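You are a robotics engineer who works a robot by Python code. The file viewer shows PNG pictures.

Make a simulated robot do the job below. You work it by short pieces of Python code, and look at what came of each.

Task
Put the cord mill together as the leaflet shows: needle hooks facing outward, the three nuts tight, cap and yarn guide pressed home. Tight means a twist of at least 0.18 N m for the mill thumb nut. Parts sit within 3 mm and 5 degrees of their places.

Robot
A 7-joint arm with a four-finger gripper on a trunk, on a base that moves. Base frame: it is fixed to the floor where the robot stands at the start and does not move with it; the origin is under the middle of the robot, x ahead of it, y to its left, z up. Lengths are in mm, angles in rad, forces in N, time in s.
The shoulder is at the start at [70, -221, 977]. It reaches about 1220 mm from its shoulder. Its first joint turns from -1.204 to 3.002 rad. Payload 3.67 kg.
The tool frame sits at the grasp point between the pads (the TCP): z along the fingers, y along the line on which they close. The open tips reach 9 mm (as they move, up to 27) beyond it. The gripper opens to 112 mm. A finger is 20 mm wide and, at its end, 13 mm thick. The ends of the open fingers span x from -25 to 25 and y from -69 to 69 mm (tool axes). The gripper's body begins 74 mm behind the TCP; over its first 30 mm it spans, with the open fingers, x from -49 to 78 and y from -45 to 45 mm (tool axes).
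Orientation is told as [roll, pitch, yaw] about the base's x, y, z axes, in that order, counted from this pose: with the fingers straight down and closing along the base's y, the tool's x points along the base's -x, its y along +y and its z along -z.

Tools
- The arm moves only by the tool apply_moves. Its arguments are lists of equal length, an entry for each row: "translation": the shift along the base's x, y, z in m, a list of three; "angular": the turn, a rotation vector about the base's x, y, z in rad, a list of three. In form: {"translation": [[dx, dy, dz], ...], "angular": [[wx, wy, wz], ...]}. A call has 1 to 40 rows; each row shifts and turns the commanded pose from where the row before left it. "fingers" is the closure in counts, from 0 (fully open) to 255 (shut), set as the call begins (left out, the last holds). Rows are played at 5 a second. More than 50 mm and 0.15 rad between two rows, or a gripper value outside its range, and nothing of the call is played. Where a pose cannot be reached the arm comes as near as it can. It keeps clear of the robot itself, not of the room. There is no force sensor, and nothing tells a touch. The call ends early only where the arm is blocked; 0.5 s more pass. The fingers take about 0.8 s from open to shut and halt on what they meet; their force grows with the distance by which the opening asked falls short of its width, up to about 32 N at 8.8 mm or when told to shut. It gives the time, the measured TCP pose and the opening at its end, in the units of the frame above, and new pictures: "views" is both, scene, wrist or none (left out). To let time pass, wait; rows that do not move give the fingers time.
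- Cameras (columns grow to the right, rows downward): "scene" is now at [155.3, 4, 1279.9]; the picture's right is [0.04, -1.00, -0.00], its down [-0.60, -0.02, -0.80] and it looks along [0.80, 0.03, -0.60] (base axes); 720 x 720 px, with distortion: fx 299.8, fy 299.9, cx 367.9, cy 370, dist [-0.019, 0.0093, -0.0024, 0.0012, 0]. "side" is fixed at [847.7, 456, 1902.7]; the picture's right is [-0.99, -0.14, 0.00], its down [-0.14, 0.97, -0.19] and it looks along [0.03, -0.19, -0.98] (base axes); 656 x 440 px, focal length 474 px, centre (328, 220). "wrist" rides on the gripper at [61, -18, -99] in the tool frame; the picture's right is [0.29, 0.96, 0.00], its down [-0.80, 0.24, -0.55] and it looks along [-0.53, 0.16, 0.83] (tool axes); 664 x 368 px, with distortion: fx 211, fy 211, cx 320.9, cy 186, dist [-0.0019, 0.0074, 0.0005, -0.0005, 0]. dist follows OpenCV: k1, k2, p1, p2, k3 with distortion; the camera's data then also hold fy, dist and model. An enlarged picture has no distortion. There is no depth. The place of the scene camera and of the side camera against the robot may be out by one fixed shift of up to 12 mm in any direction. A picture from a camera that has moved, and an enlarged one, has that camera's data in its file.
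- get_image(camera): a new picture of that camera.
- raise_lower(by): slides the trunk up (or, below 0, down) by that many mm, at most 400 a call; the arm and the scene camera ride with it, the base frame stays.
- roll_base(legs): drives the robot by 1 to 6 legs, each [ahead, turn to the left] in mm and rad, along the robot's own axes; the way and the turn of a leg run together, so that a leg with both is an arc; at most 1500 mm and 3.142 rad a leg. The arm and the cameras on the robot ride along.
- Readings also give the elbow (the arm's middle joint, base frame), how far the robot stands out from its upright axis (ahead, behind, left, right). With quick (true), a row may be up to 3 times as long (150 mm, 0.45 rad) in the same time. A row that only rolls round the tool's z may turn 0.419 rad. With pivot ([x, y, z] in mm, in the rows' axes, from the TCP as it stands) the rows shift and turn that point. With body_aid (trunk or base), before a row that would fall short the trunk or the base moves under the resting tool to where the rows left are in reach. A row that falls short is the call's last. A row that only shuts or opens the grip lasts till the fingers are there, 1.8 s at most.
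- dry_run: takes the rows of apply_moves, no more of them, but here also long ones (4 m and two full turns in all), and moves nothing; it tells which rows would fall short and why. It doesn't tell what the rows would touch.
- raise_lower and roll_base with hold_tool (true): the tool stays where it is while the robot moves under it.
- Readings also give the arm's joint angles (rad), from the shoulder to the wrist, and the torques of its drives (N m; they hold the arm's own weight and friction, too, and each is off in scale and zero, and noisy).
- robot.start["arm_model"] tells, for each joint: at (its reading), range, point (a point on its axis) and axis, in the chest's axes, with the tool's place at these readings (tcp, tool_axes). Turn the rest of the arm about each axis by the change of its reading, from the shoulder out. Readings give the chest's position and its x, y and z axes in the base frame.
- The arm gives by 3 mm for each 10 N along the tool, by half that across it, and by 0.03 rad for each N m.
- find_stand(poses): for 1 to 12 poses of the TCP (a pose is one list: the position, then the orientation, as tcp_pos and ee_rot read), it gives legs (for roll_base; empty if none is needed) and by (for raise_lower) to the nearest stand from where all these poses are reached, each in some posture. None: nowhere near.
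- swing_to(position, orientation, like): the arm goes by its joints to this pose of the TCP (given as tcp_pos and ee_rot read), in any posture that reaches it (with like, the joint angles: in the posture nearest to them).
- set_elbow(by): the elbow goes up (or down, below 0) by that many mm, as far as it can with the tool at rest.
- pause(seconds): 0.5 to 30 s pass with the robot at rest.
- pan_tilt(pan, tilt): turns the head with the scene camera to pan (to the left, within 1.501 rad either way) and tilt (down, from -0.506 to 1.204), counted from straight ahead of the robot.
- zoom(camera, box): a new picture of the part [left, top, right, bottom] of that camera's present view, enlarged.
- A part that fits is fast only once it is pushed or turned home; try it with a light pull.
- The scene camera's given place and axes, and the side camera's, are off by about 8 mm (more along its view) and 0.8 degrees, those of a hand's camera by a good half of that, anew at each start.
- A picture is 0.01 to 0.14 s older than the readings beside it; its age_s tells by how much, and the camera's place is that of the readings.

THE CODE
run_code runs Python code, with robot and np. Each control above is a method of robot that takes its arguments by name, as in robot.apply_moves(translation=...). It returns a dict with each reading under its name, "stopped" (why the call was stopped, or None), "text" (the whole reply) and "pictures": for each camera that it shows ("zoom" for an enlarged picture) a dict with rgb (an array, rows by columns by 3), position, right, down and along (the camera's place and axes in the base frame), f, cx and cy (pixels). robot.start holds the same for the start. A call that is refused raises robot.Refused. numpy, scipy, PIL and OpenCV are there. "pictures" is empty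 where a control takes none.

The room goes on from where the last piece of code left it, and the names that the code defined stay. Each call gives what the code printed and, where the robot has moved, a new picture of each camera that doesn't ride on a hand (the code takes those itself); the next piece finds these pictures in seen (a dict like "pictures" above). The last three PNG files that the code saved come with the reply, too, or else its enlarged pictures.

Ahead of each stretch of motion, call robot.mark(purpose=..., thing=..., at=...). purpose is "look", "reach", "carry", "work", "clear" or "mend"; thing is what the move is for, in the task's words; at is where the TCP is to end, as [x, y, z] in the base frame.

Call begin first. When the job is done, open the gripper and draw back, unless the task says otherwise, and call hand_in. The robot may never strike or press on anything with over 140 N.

Request:
begin()

```text
The code runs in /workdir/runs/start0.
time_s: 0.0
tcp_pos: [452.2, 220.4, 1061.6]
ee_rot: [0.0, 0.0, 0.0]
grip_width: 112.0
joint angles: [2.18, 0.14, 1.634, 1.852, 2.19, 1.539, -1.419]
joint torques: [37.44, 5.78, 21.69, -8.41, 0.0, 0.03, 0.28]
elbow: [496.9, -259.3, 1276.4]
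trunk travel left (down, up): [-425.0, 415.0]
robot x, y, heading: [1.2, 2.3, 0.001]
stands out: [583.0, 280.0, 300.0, 328.0]
chest position: [0.3, -0.6, 976.8]
chest axes: [[1.0, 0.0, -0.0002], [0.0, 1.0, 0.0001], [0.0002, -0.0001, 1.0]]
head pan, tilt: [0.04, 0.639]
at 0 s; pictures: scene, side
```

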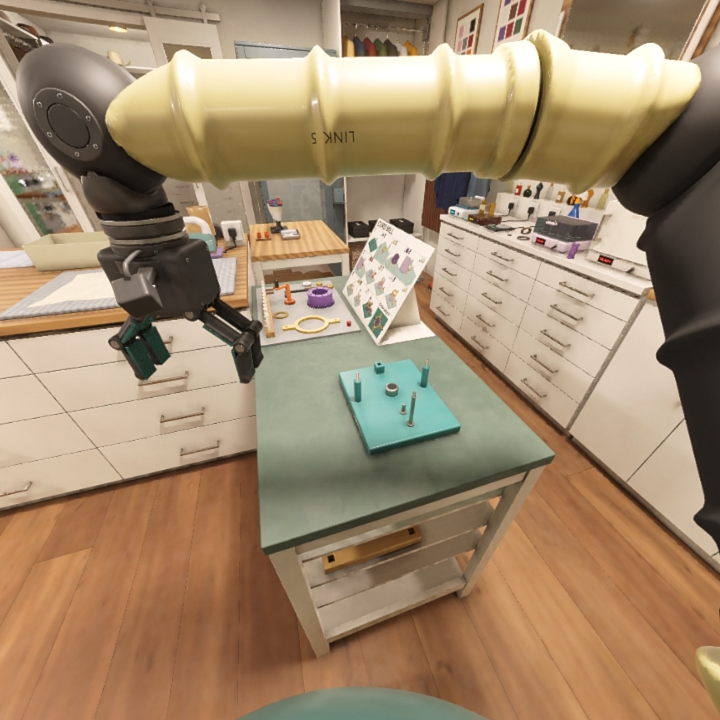

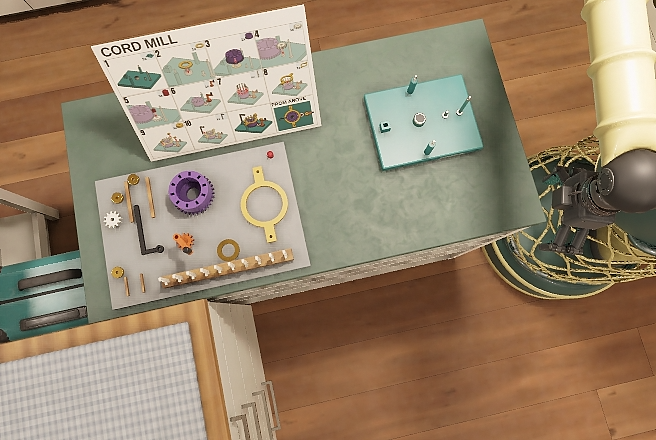

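```python
from PIL import Image
print(robot.start.keys())
print(robot.start['arm_model'])
def Z(cam,box,name):
    r=robot.zoom(camera=cam,box=box)
    p=r['pictures']['zoom']
    Image.fromarray(p['rgb']).save(name)
    return p
p=Z('side',[85,0,335,170],'a.png')
p=Z('side',[85,135,325,315],'b.png')
p=Z('side',[350,55,500,185],'c.png')
print({k:v for k,v in p.items() if k!='rgb'}, p['rgb'].shape)
```

```text
dict_keys(['stopped', 'text', 'time_s', 'tcp_pos', 'ee_rot', 'grip_width', 'joint angles', 'joint torques', 'elbow', 'trunk travel left (down, up)', 'robot x, y, heading', 'stands out', 'chest position', 'chest axes', 'head pan, tilt', 'pictures', 'arm_model'])
{'at': [2.18027, 0.14015, 1.63415, 1.85127, 2.19056, 1.54025, -1.41965], 'range': [[-1.15192, 2.96706], [-0.40143, 2.56563], [-2.56563, 2.56563], [0.03491, 2.51327], [-2.86234, 2.86234], [-2.00713, 2.00713], [-3.00197, 3.00197]], 'point': [[69.8, -136.0, 0.1], [69.8, -221.3, 0.1], [196.5, -243.1, 88.6], [494.8, -257.8, 299.8], [501.1, -100.9, 316.3], [452.2, 221.7, 306.4], [452.3, 221.7, 251.4]], 'axis': [[0.0, -1.0, 0.0001], [0.5726, -0.0001, -0.8198], [0.8118, -0.1396, 0.567], [-0.5787, -0.0625, 0.8131], [-0.1498, 0.9882, -0.0306], [-0.9887, -0.1499, -0.0009], [0.0008, 0.0001, -1.0]], 'slides': [False, False, False, False, False, False, False], 'tcp': [452.4, 221.7, 84.9], 'tool_axes': [[-1.0, 0.0008, -0.0008], [0.0008, 1.0, 0.0001], [0.0008, 0.0001, -1.0]]}
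{'position': array([ 847.7,  456. , 1902.7]), 'right': array([-0.9903, -0.1386,  0.    ]), 'down': array([-0.1361,  0.9722, -0.1906]), 'along': array([ 0.0264, -0.1887, -0.9817]), 'f': 1606.0, 'cx': -0.3, 'cy': 558.5, 'age_s': 0.03} (440, 656, 3)
at 0 s; pictures: a.png, b.png, c.png
```

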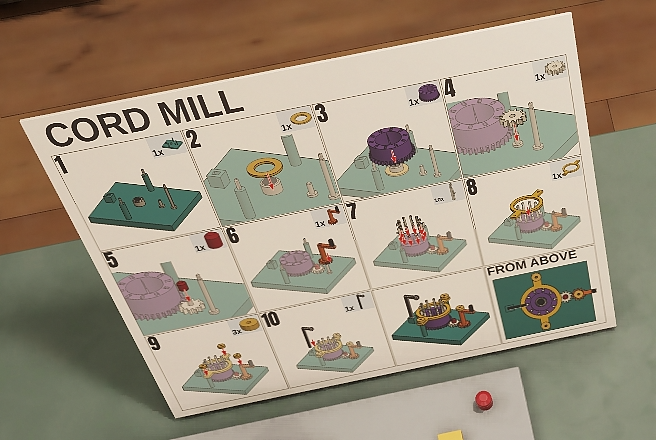

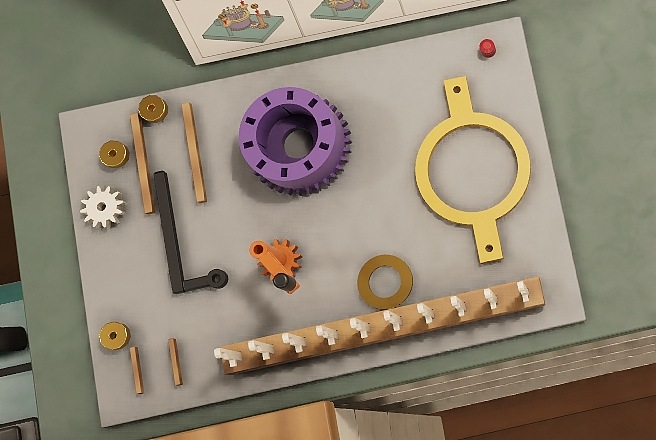

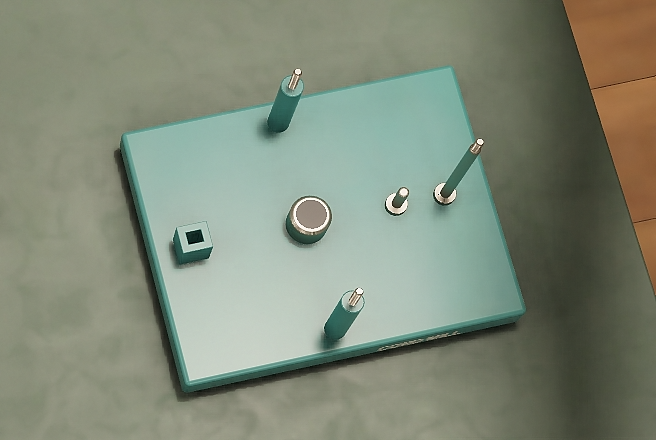

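```python
def ZZ(cam,box,name,s=2):
    r=robot.zoom(camera=cam,box=box)
    p=r['pictures']['zoom']
    im=Image.fromarray(p['rgb'])
    im.resize((int(im.width*s),int(im.height*s)),Image.LANCZOS).save(name)
    return p
p=ZZ('side',[100,40,210,114],'a.png')
p=ZZ('side',[200,15,310,89],'b.png')
p=ZZ('side',[115,88,225,162],'c.png')
```

```text
at 0 s; pictures: a.png, b.png, c.png
```

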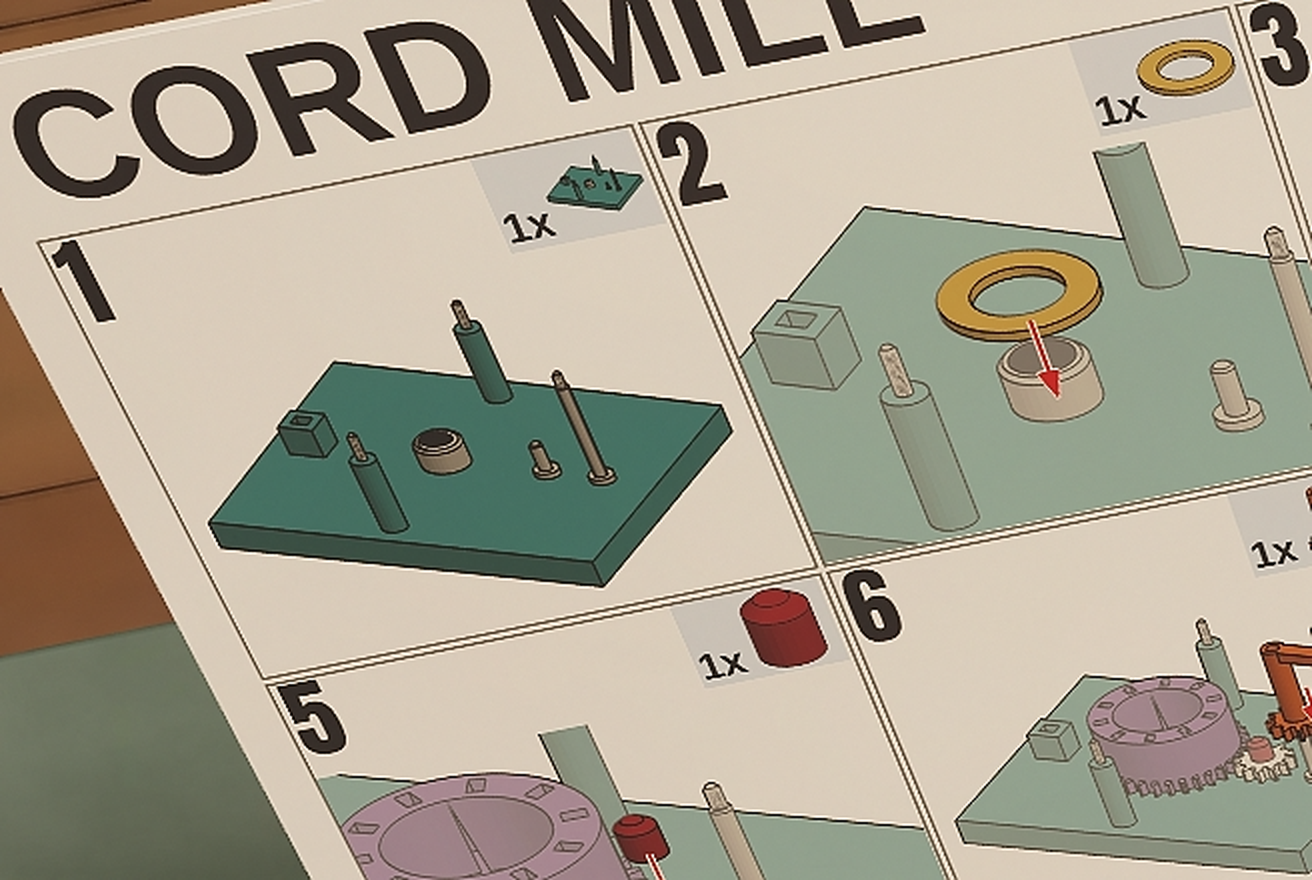

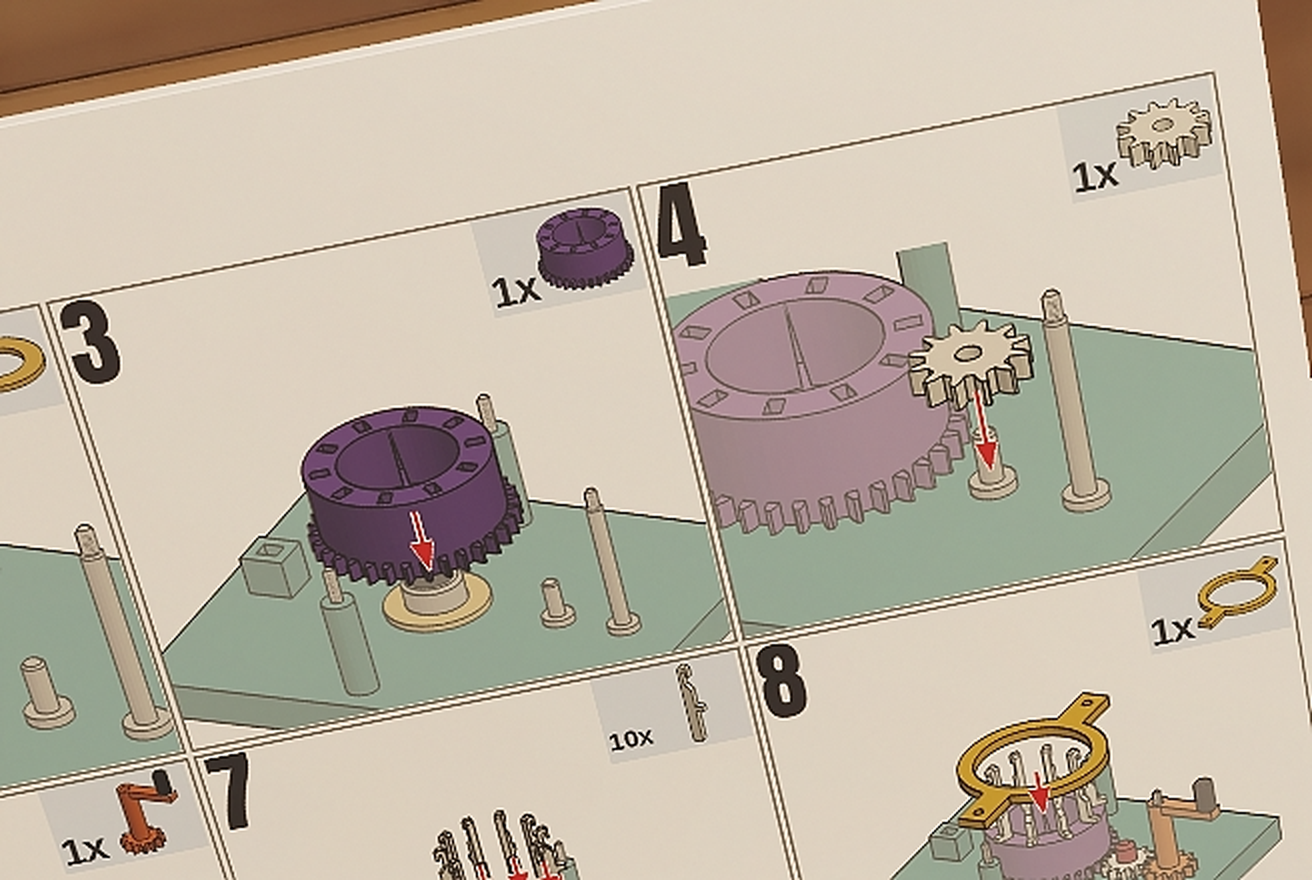

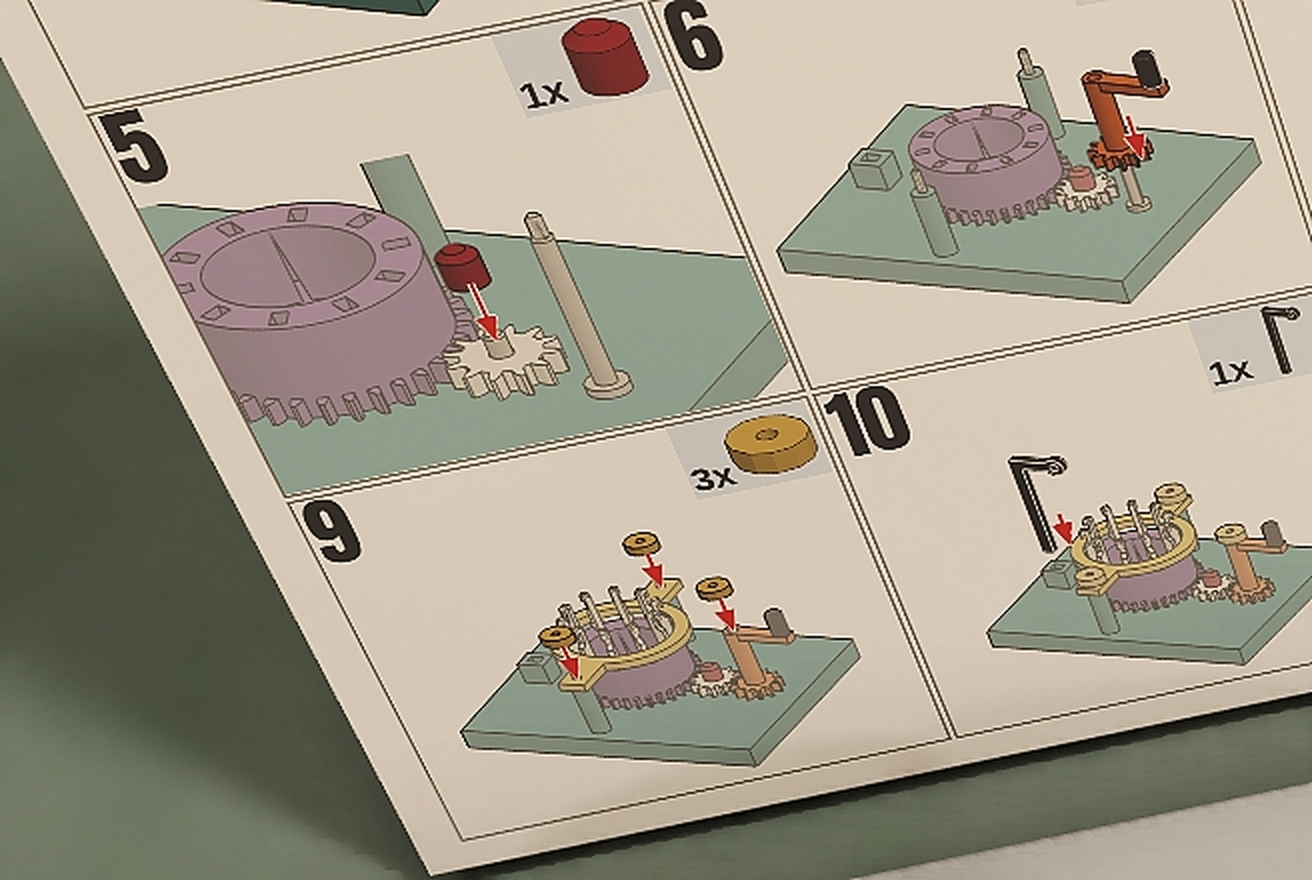

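```python
p=ZZ('side',[213,68,323,142],'a.png')
p=ZZ('scene',[330,215,450,345],'b.png',1.5)
p=ZZ('scene',[250,250,370,370],'c.png',1.5)
```

```text
at 0 s; pictures: a.png, b.png, c.png
```

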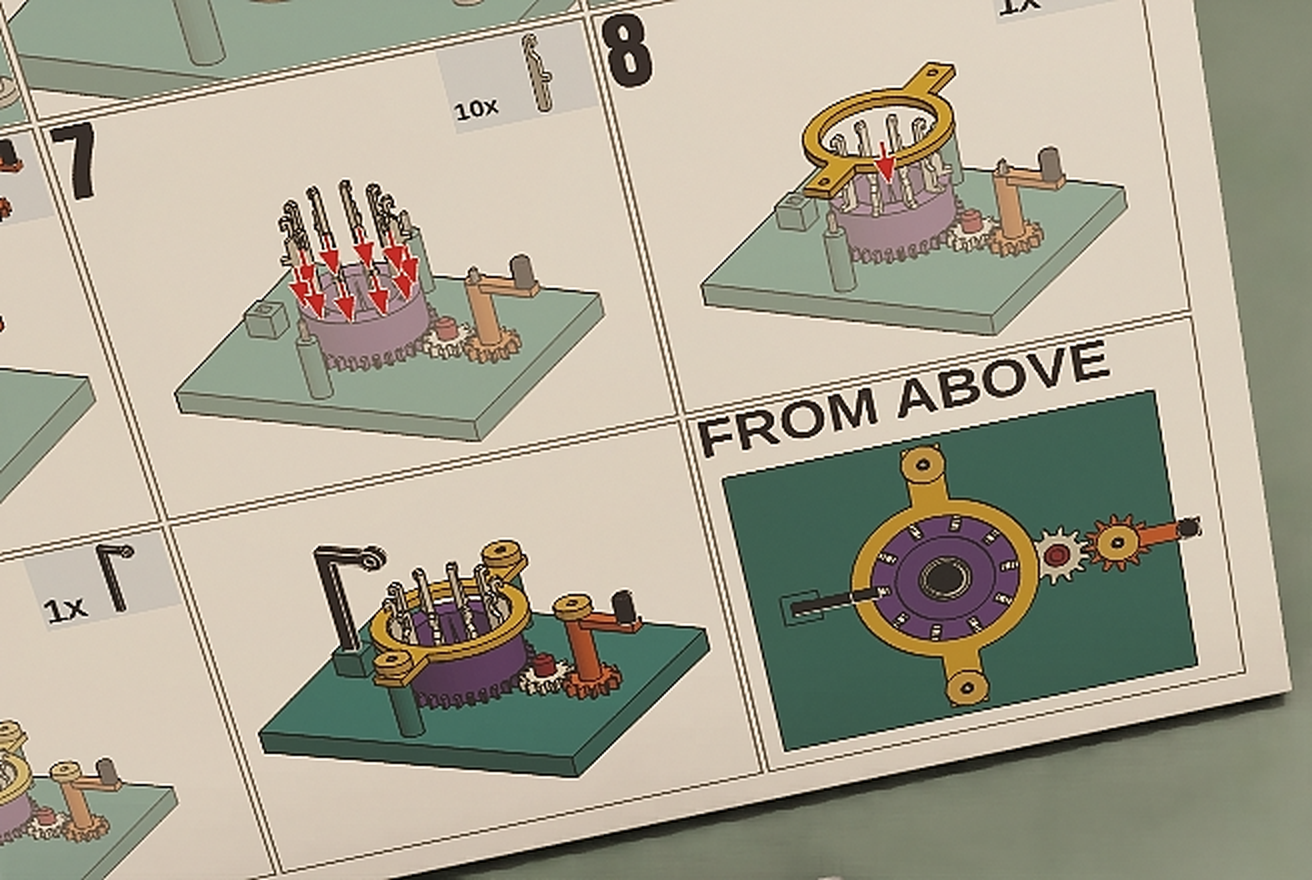

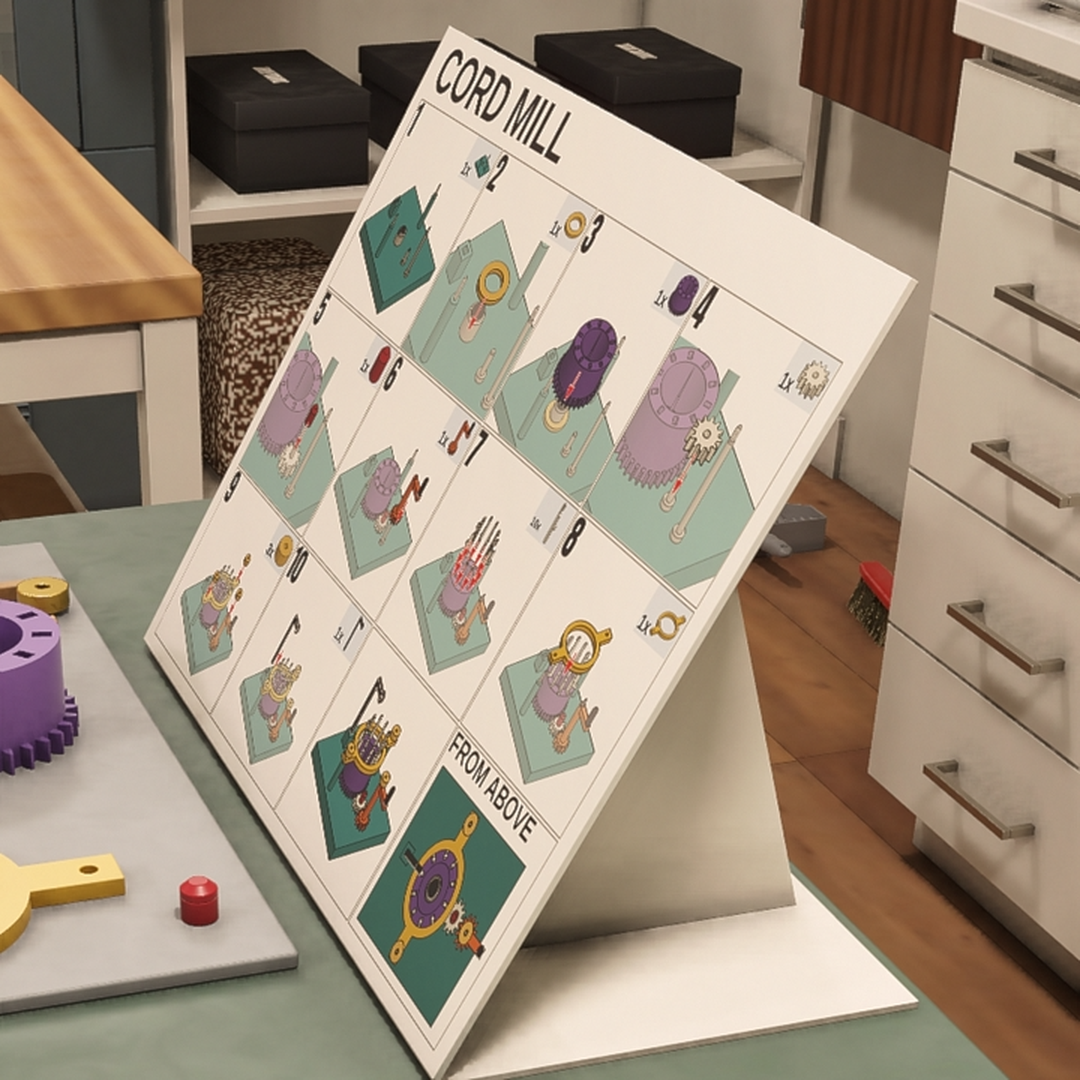

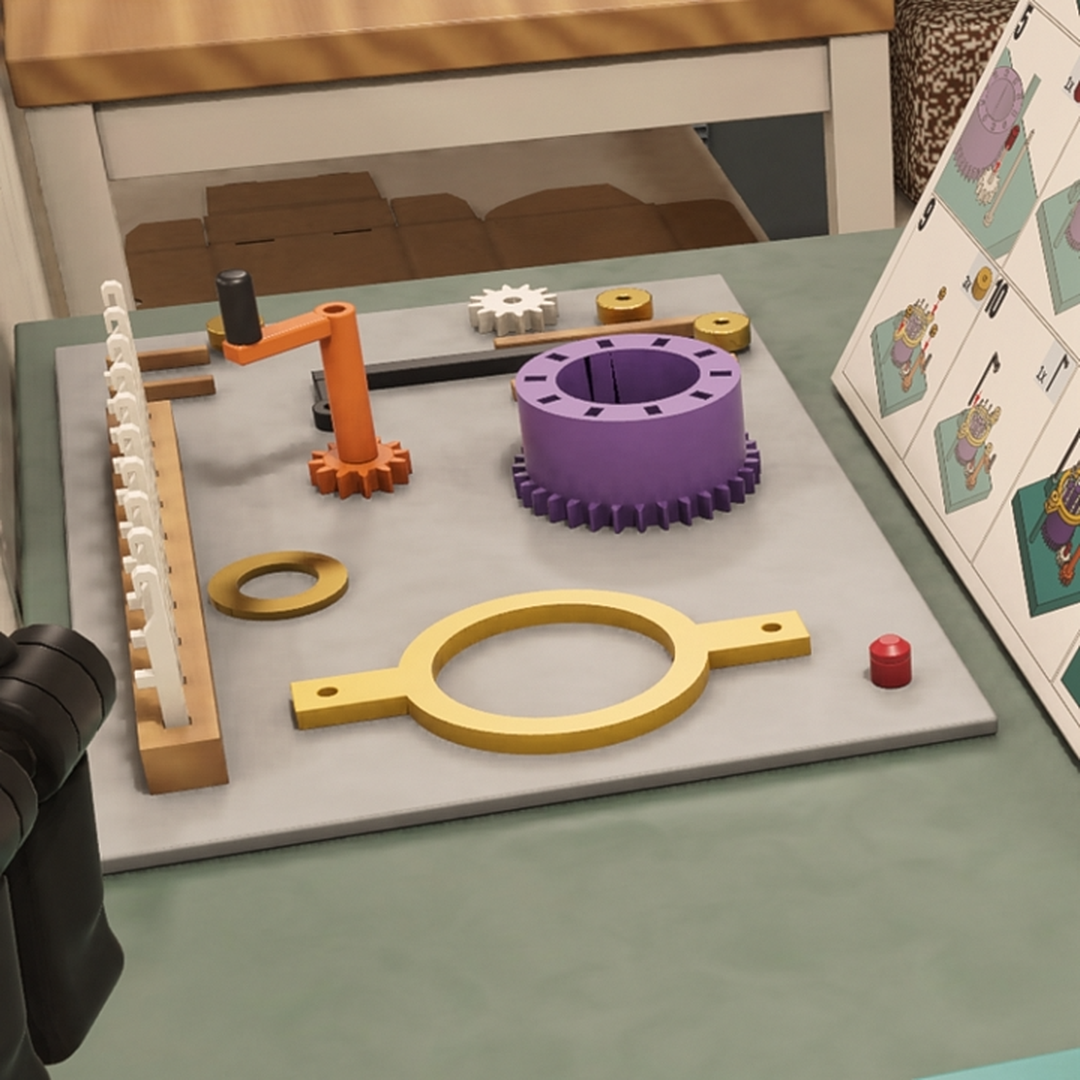

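```python
S0={}
S0['s1']=ZZ('side',[95,165,205,239],'a.png')
S0['s2']=ZZ('side',[95,232,205,306],'b.png')
S0['s3']=ZZ('side',[195,222,305,296],'c.png')
```

```text
at 0 s; pictures: a.png, b.png, c.png
```

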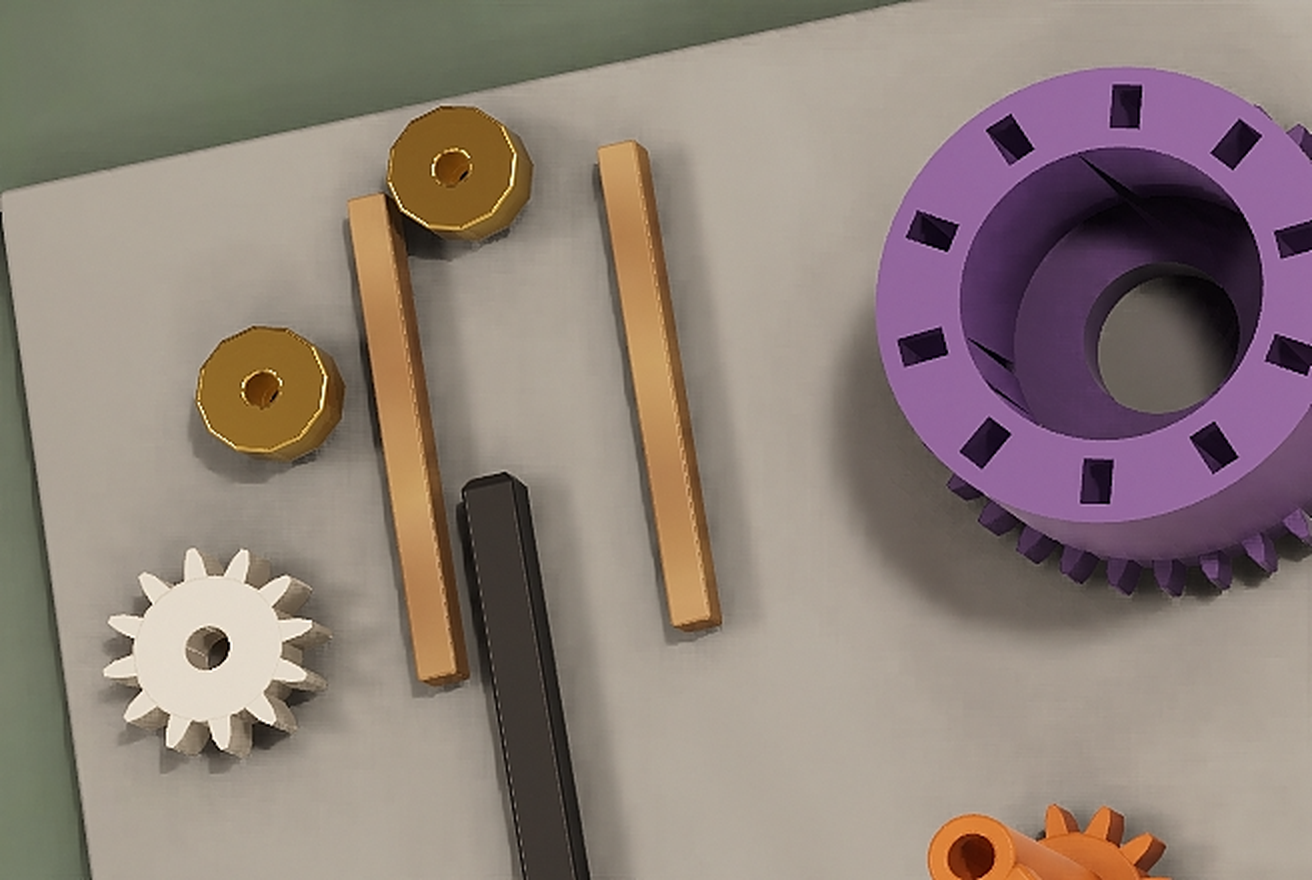

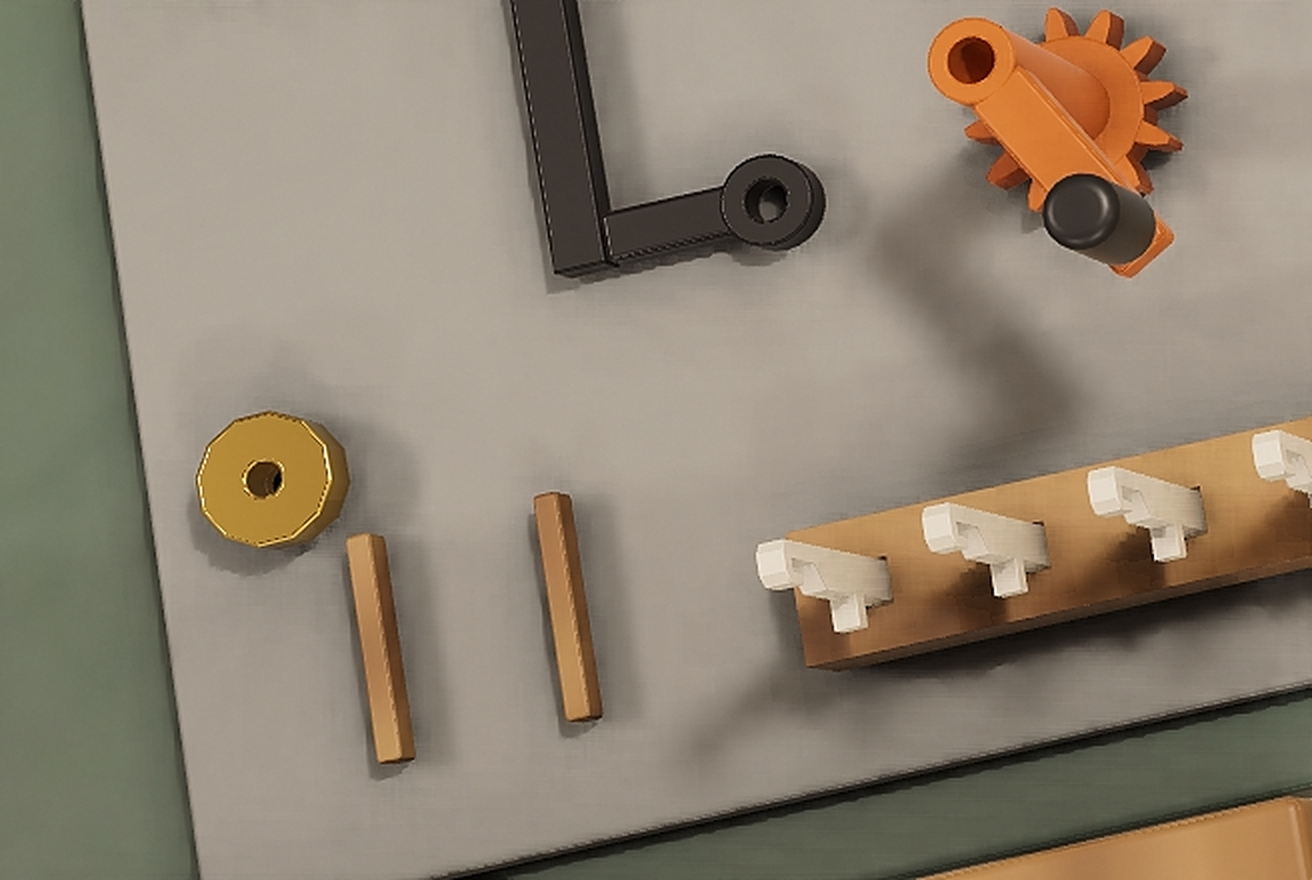

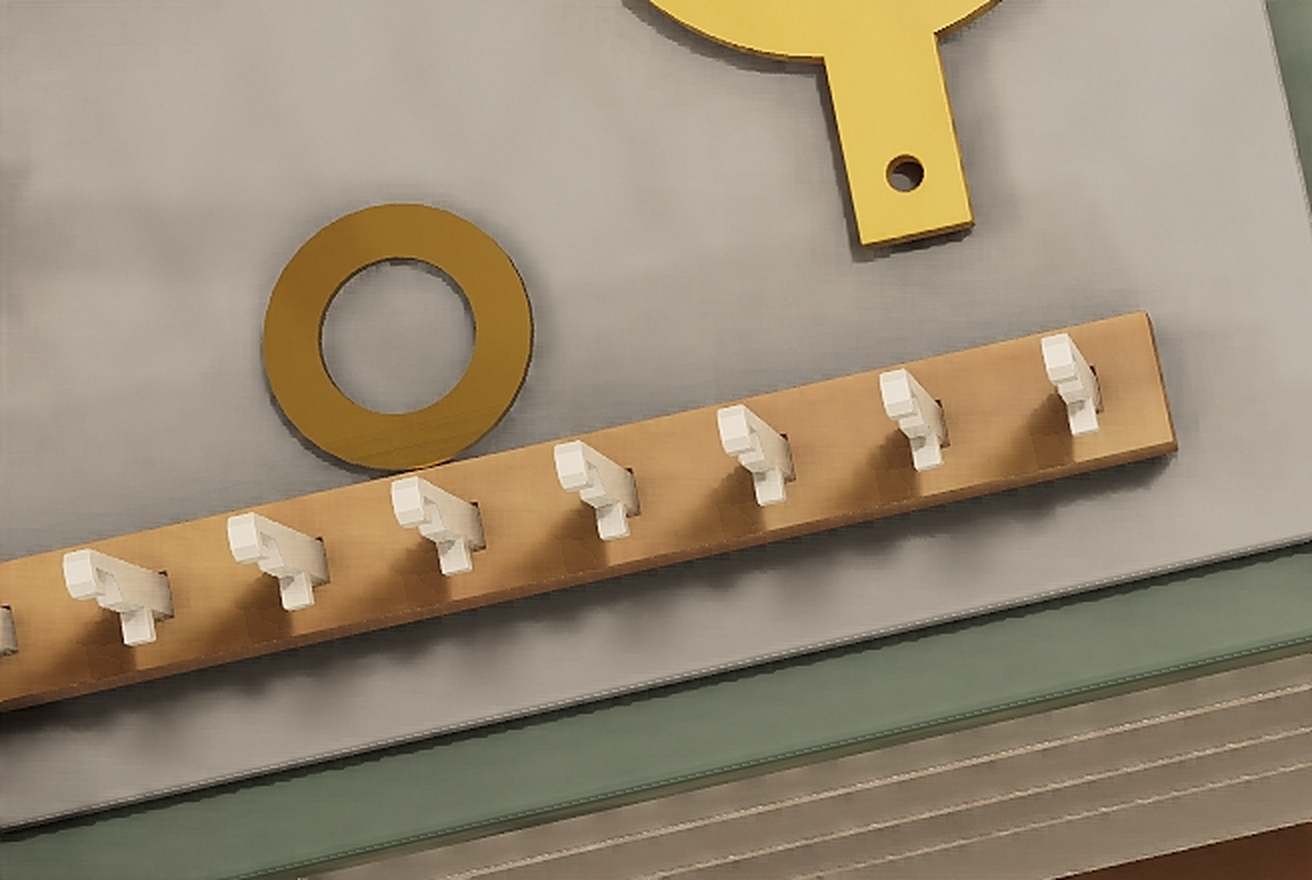

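```python
S0['s4']=ZZ('side',[195,145,305,219],'a.png')
S0['s5']=ZZ('side',[370,72,490,166],'b.png')
S0['c1']=ZZ('scene',[335,345,465,475],'c.png',1.5)
S0['c2']=robot.zoom(camera='scene',box=[250,250,370,370])['pictures']['zoom']
S0['scene']=robot.start['pictures']['scene']; S0['side']=robot.start['pictures']['side']
for k in S0: print(k,{kk:(np.round(v,4).tolist() if not isinstance(v,str) else v) for kk,v in S0[k].items() if kk!='rgb'}, S0[k]['rgb'].shape)
```

```text
s1 {'position': [847.7, 456.0, 1902.7], 'right': [-0.9903, -0.1386, 0.0], 'down': [-0.1361, 0.9722, -0.1906], 'along': [0.0264, -0.1887, -0.9817], 'f': 2821.4, 'cx': 1386.4, 'cy': 327.0, 'age_s': 0.03} (440, 656, 3)
s2 {'position': [847.7, 456.0, 1902.7], 'right': [-0.9903, -0.1386, 0.0], 'down': [-0.1361, 0.9722, -0.1906], 'along': [0.0264, -0.1887, -0.9817], 'f': 2821.4, 'cx': 1386.4, 'cy': -71.4, 'age_s': 0.03} (440, 656, 3)
s3 {'position': [847.7, 456.0, 1902.7], 'right': [-0.9903, -0.1386, 0.0], 'down': [-0.1361, 0.9722, -0.1906], 'along': [0.0264, -0.1887, -0.9817], 'f': 2821.4, 'cx': 791.8, 'cy': -11.9, 'age_s': 0.03} (440, 656, 3)
s4 {'position': [847.7, 456.0, 1902.7], 'right': [-0.9903, -0.1386, 0.0], 'down': [-0.1361, 0.9722, -0.1906], 'along': [0.0264, -0.1887, -0.9817], 'f': 2821.4, 'cx': 791.8, 'cy': 445.9, 'age_s': 0.03} (440, 656, 3)
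s5 {'position': [847.7, 456.0, 1902.7], 'right': [-0.9903, -0.1386, 0.0], 'down': [-0.1361, 0.9722, -0.1906], 'along': [0.0264, -0.1887, -0.9817], 'f': 2221.1, 'cx': -149.4, 'cy': 692.8, 'age_s': 0.03} (440, 656, 3)
c1 {'position': [155.3, 4.0, 1279.9], 'right': [0.0396, -0.9992, -0.0001], 'down': [-0.5961, -0.0235, -0.8026], 'along': [0.8019, 0.0319, -0.5965], 'f': 1653.3, 'cx': 182.3, 'cy': 137.6, 'age_s': 0.043} (720, 720, 3)
c2 {'position': [155.3, 4.0, 1279.9], 'right': [0.0396, -0.9992, -0.0001], 'down': [-0.5961, -0.0235, -0.8026], 'along': [0.8019, 0.0319, -0.5965], 'f': 1790.0, 'cx': 707.4, 'cy': 718.6, 'age_s': 0.043} (720, 720, 3)
scene {'position': [155.3, 4.0, 1279.9], 'right': [0.0396, -0.9992, -0.0001], 'down': [-0.5961, -0.0235, -0.8026], 'along': [0.8019, 0.0319, -0.5965], 'f': 299.8, 'cx': 367.9, 'cy': 370.0, 'fy': 299.9, 'dist': [-0.019, 0.0093, -0.0024, 0.0012, 0.0], 'model': 'radial', 'age_s': 0.043} (720, 720, 3)
side {'position': [847.7, 456.0, 1902.7], 'right': [-0.9903, -0.1386, 0.0], 'down': [-0.1361, 0.9722, -0.1906], 'along': [0.0264, -0.1887, -0.9817], 'f': 474.5, 'cx': 328.0, 'cy': 220.0, 'age_s': 0.03} (440, 656, 3)
at 0 s; pictures: a.png, b.png, c.png
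```

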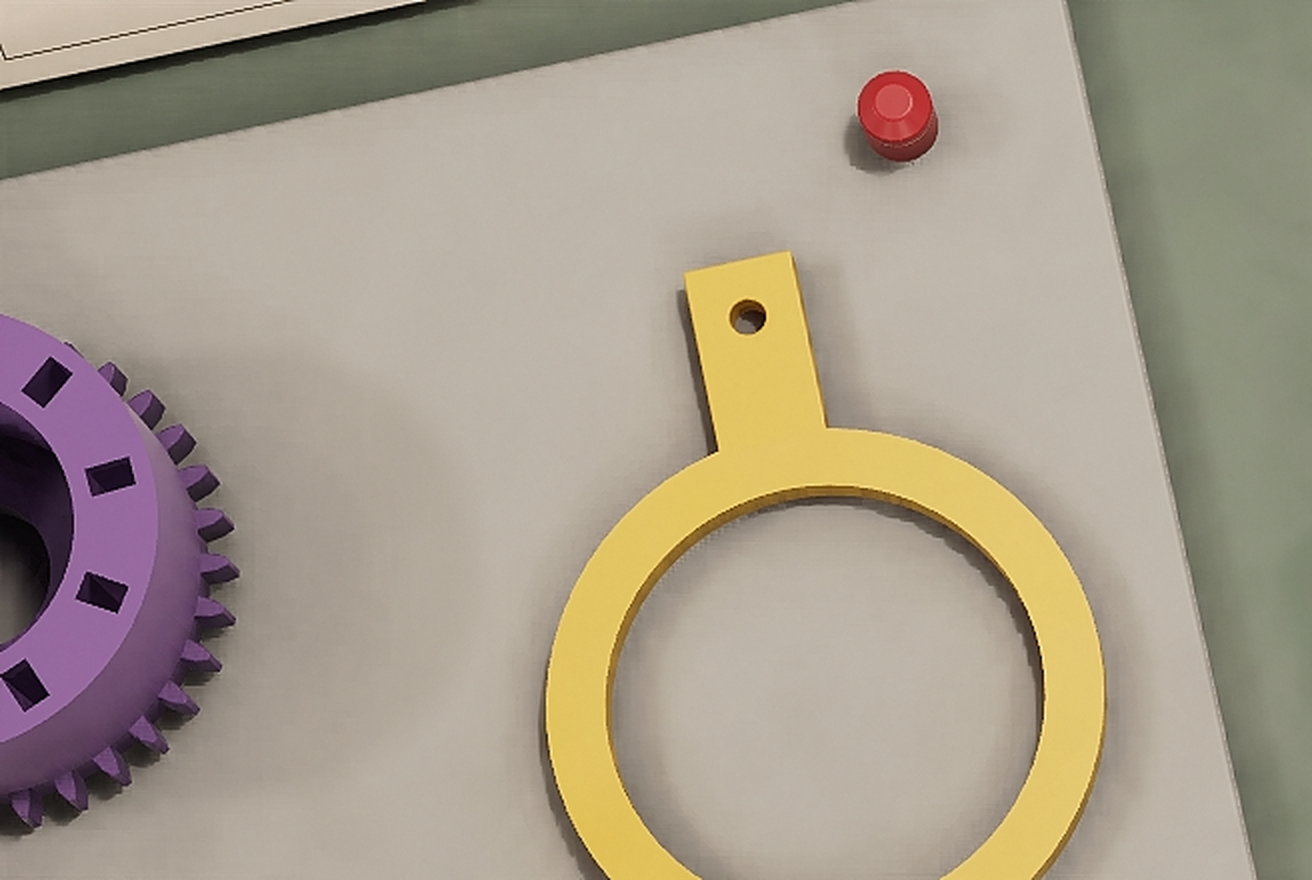

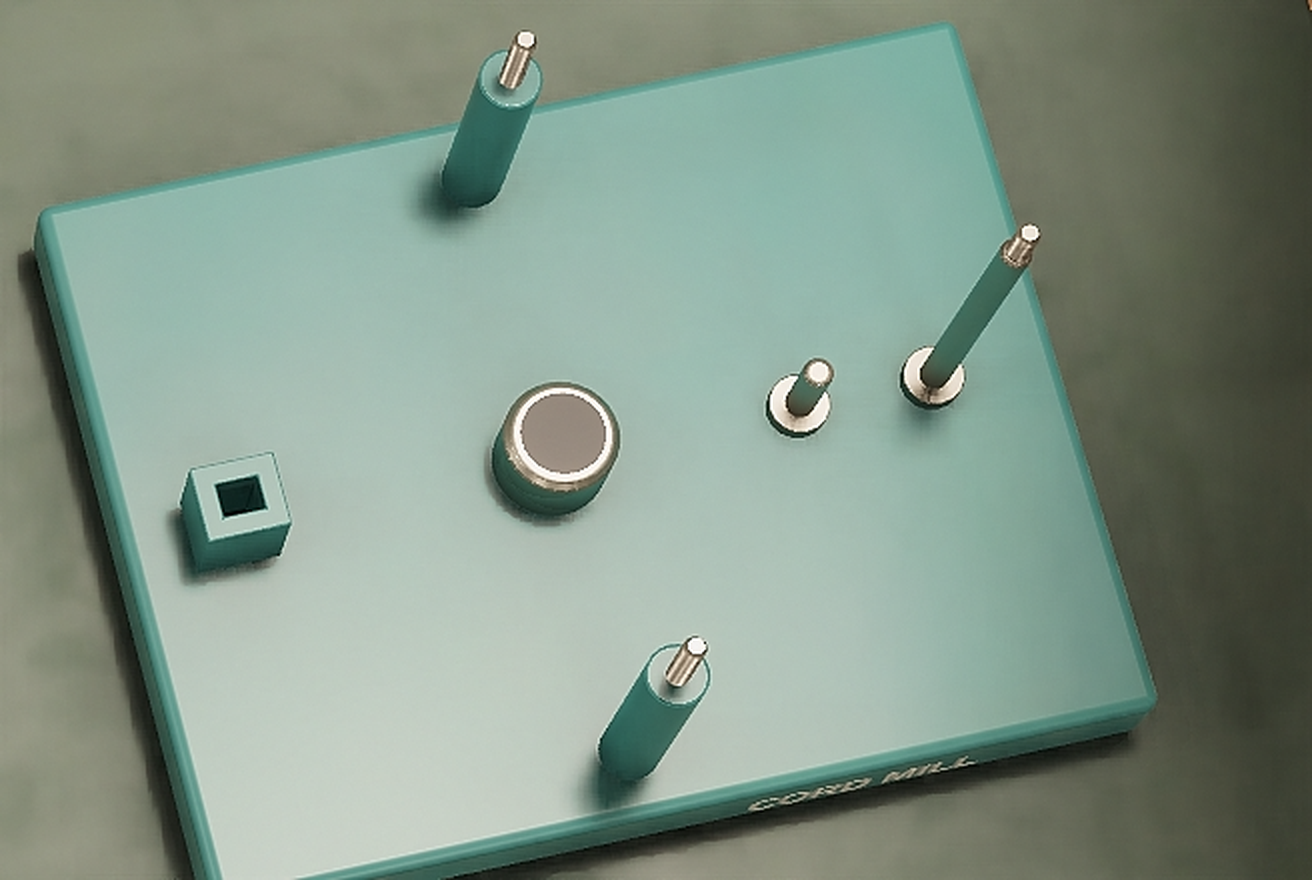

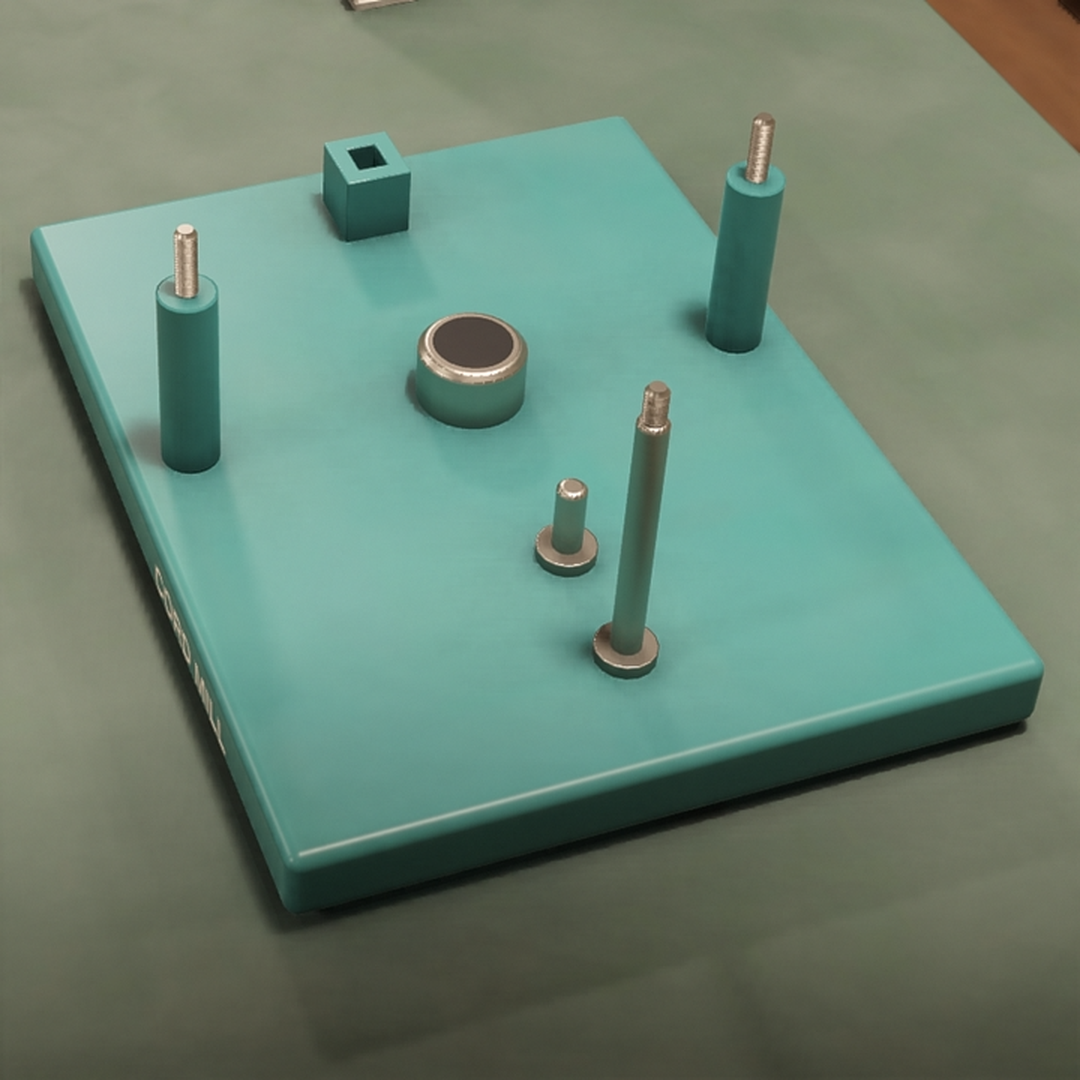

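```python
import cv2
from scipy.spatial.transform import Rotation as Rot
from scipy.optimize import least_squares
np.set_printoptions(precision=2,suppress=True,linewidth=160)
def camR(p): return np.array([p['right'],p['down'],p['along']],float)
def ray(p,u,v,s=1):
    u=(u+.5)/s-.5; v=(v+.5)/s-.5
    fy=p.get('fy',p['f'])
    if p.get('dist') is not None:
        K=np.array([[p['f'],0,p['cx']],[0,fy,p['cy']],[0,0,1]])
        x,y=cv2.undistortPoints(np.array([[[u,v]]],float),K,np.array(p['dist'],float))[0,0]
    else: x,y=(u-p['cx'])/p['f'],(v-p['cy'])/fy
    d=camR(p).T@np.array([x,y,1.]); return np.array(p['position'],float),d/np.linalg.norm(d)
def tri(*rays):
    A=np.zeros((3,3));b=np.zeros(3)
    for o,d in rays:
        M=np.eye(3)-np.outer(d,d);A+=M;b+=M@o
    X=np.linalg.solve(A,b)
    return X,[float(np.round(np.linalg.norm(np.cross(X-o,d)),2)) for o,d in rays]
def onz(r,z):
    o,d=r; return o+d*(z-o[2])/d[2]
pts={
'postL':(('s5',696,645,2),('c1',185,230,1.5)),
'postR':(('s5',526,39,2),('c1',764,118,1.5)),
'axle':(('s5',1030,233,2),('c1',657,386,1.5)),
'pin':(('s5',818,371,2),('c1',572,486,1.5)),
'hub':(('s5',564,433,2),('c1',473,342,1.5)),
'sock':(('s5',240,496,2),('c1',366,157,1.5)),
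'cap':(('s4',893,102,2),('c2',890,641,1.5)),
'ringR':(('s4',748,316,2),('c2',771,627,1.5)),
'ringL':(('s3',905,173,2),('c2',328,691,1.5)),
'washer':(('s3',397,336,2),('c2',278,582,1.5)),
'cyl':(('s1',1112,293,2),('c2',629,375,1.5)),
'idler':(('s1',208,647,2),('c2',512,300,1.5)),
'nut1':(('s1',262,388,2),('c2',624,298,1.5)),
'nut2':(('s1',452,167,2),('c2',721,323,1.5)),
'crank':(('s2',971,60,2),('c2',336,309,1.5)),
'n0':(('s3',1056,350,2),('c2',145,568,1.5)),
'n9':(('s2',772,563,2),('c2',112,283,1.5)),
}
for k,v in pts.items():
    print(k,*tri(*[ray(S0[a],u,w,s) for a,u,w,s in v]))
print(robot.start['text'])
```

```text
postL [664.48  48.4  892.25] [1.31, 1.31]
postR [ 720.93 -105.26  891.48] [3.44, 3.44]
axle [596.14 -65.33 901.11] [2.65, 2.65]
pin [630.68 -52.59 837.03] [2.16, 2.16]
hub [692.8  -28.61 833.13] [2.22, 2.22]
sock [773.39   2.29 838.69] [2.17, 2.17]
cap [1037.59  104.36  820.16] [2.62, 2.62]
ringR [1060.19  151.12  813.59] [2.19, 2.19]
ringL [1003.18  302.97  814.73] [0.98, 0.98]
washer [1096.53  347.74  811.04] [1.11, 1.11]
cyl [1202.4   225.74  853.6 ] [2.92, 2.92]
idler [1375.06  313.42  819.65] [2.61, 2.61]
nut1 [1375.74  260.78  820.91] [3.03, 3.03]
nut2 [1348.82  211.17  819.83] [2.94, 2.94]
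crank [1197.61  340.7   881.87] [2.32, 2.32]
n0 [960.72 341.46 883.19] [0.33, 0.33]
n9 [1213.31  436.14  885.72] [1.82, 1.82]
time_s: 0.0
tcp_pos: [452.2, 220.4, 1061.6]
ee_rot: [0.0, 0.0, 0.0]
grip_width: 112.0
joint angles: [2.18, 0.14, 1.634, 1.852, 2.19, 1.539, -1.419]
joint torques: [37.44, 5.78, 21.69, -8.41, 0.0, 0.03, 0.28]
elbow: [496.9, -259.3, 1276.4]
trunk travel left (down, up): [-425.0, 415.0]
robot x, y, heading: [1.2, 2.3, 0.001]
stands out: [583.0, 280.0, 300.0, 328.0]
chest position: [0.3, -0.6, 976.8]
chest axes: [[1.0, 0.0, -0.0002], [0.0, 1.0, 0.0001], [0.0002, -0.0001, 1.0]]
head pan, tilt: [0.04, 0.639]
at 0 s; pictures: none, as the robot has not moved
```

```python
sd=S0['side'];sc=S0['scene']
print('table NL',tri(ray(sd,543,221),ray(sc,262,548)))
print('table NR',tri(ray(sd,483,19),ray(sc,555,455)))
for n,(u,v) in dict(FR=(61,103),FL=(88,323),NL=(543,221),NR=(483,19)).items(): print(n,onz(ray(sd,u,v),800))
print('leaf top near',tri(ray(sd,304,5),ray(sc,435,249)))
print('leaf top far',tri(ray(sd,91,46),ray(sc,380,218)))
print('leaf bot near',tri(ray(sd,321,126),ray(sc,378,345)))
print('leaf bot far',tri(ray(sd,151,161),ray(sc,343,291)))
print('counter corner',tri(ray(sd,207,299),ray(sc,249,307)))
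for n,(u,v) in dict(a=(207,299),b=(228,440),c=(0,343)).items(): print(n,onz(ray(sd,u,v),900))
for u,v in [(0,335),(249,307),(247,245)]: print(onz(ray(sc,u,v),900))
for u,v in [(0,510),(255,452),(320,657),(465,596),(432,312),(570,438),(720,570)]: print('floor',onz(ray(sc,u,v),0))
Image.fromarray(sc['rgb']).resize((1440,1440),Image.LANCZOS).save('a.png')
Image.fromarray(sd['rgb']).resize((1312,880),Image.LANCZOS).save('b.png')
w=robot.get_image(camera='wrist')['pictures']['wrist']
Image.fromarray(w['rgb']).resize((1328,736),Image.LANCZOS).save('c.png')
print({k:v for k,v in w.items() if k!='rgb'})
```

```text
table NL (array([359.23, 174.44, 775.8 ]), [5.87, 5.87])
table NR (array([ 548.92, -353.51,  781.29]), [4.63, 4.63])
FR [1575.83   42.59  800.  ]
FL [1384.19  555.63  800.  ]
NL [373.21 175.92 800.  ]
NR [ 554.65 -334.41  800.  ]
leaf top near (array([ 977.74, -134.05, 1063.35]), [5.54, 5.54])
leaf top far (array([1372.81,   13.39, 1068.06]), [6.15, 6.15])
leaf bot near (array([928.32,   7.82, 797.75]), [4.05, 4.05])
leaf bot far (array([1321.44,  156.42,  807.68]), [4.84, 4.84])
counter corner (array([1119.93,  464.6 ,  827.14]), [0.49, 0.49])
a [1101.26  464.42  900.  ]
b [1008.87  728.93  900.  ]
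c [1504.75  610.74  900.  ]
[772.95 963.03 900.  ]
[964.98 390.17 900.  ]
[1660.91  654.06  900.  ]
floor [ 769.17 1654.14    0.  ]
floor [1129.89  636.75    0.  ]
floor [355.01 163.98   0.  ]
floor [ 535.5  -326.75   -0.  ]
floor [2838.73 -509.51    0.  ]
floor [ 1289.55 -1063.22     0.  ]
floor [  658. -1301.     0.]
{'position': array([ 391.9,  204.4, 1162.6]), 'right': array([-0.29,  0.96,  0.  ]), 'down': array([0.8 , 0.24, 0.55]), 'along': array([ 0.53,  0.16, -0.83]), 'f': 211.0, 'cx': 320.9, 'cy': 186.0, 'fy': 211.0, 'dist': array([-0.  ,  0.01,  0.  , -0.  ,  0.  ]), 'model': 'radial', 'age_s': 0.052}
at 0 s; pictures: a.png, b.png, c.png
```

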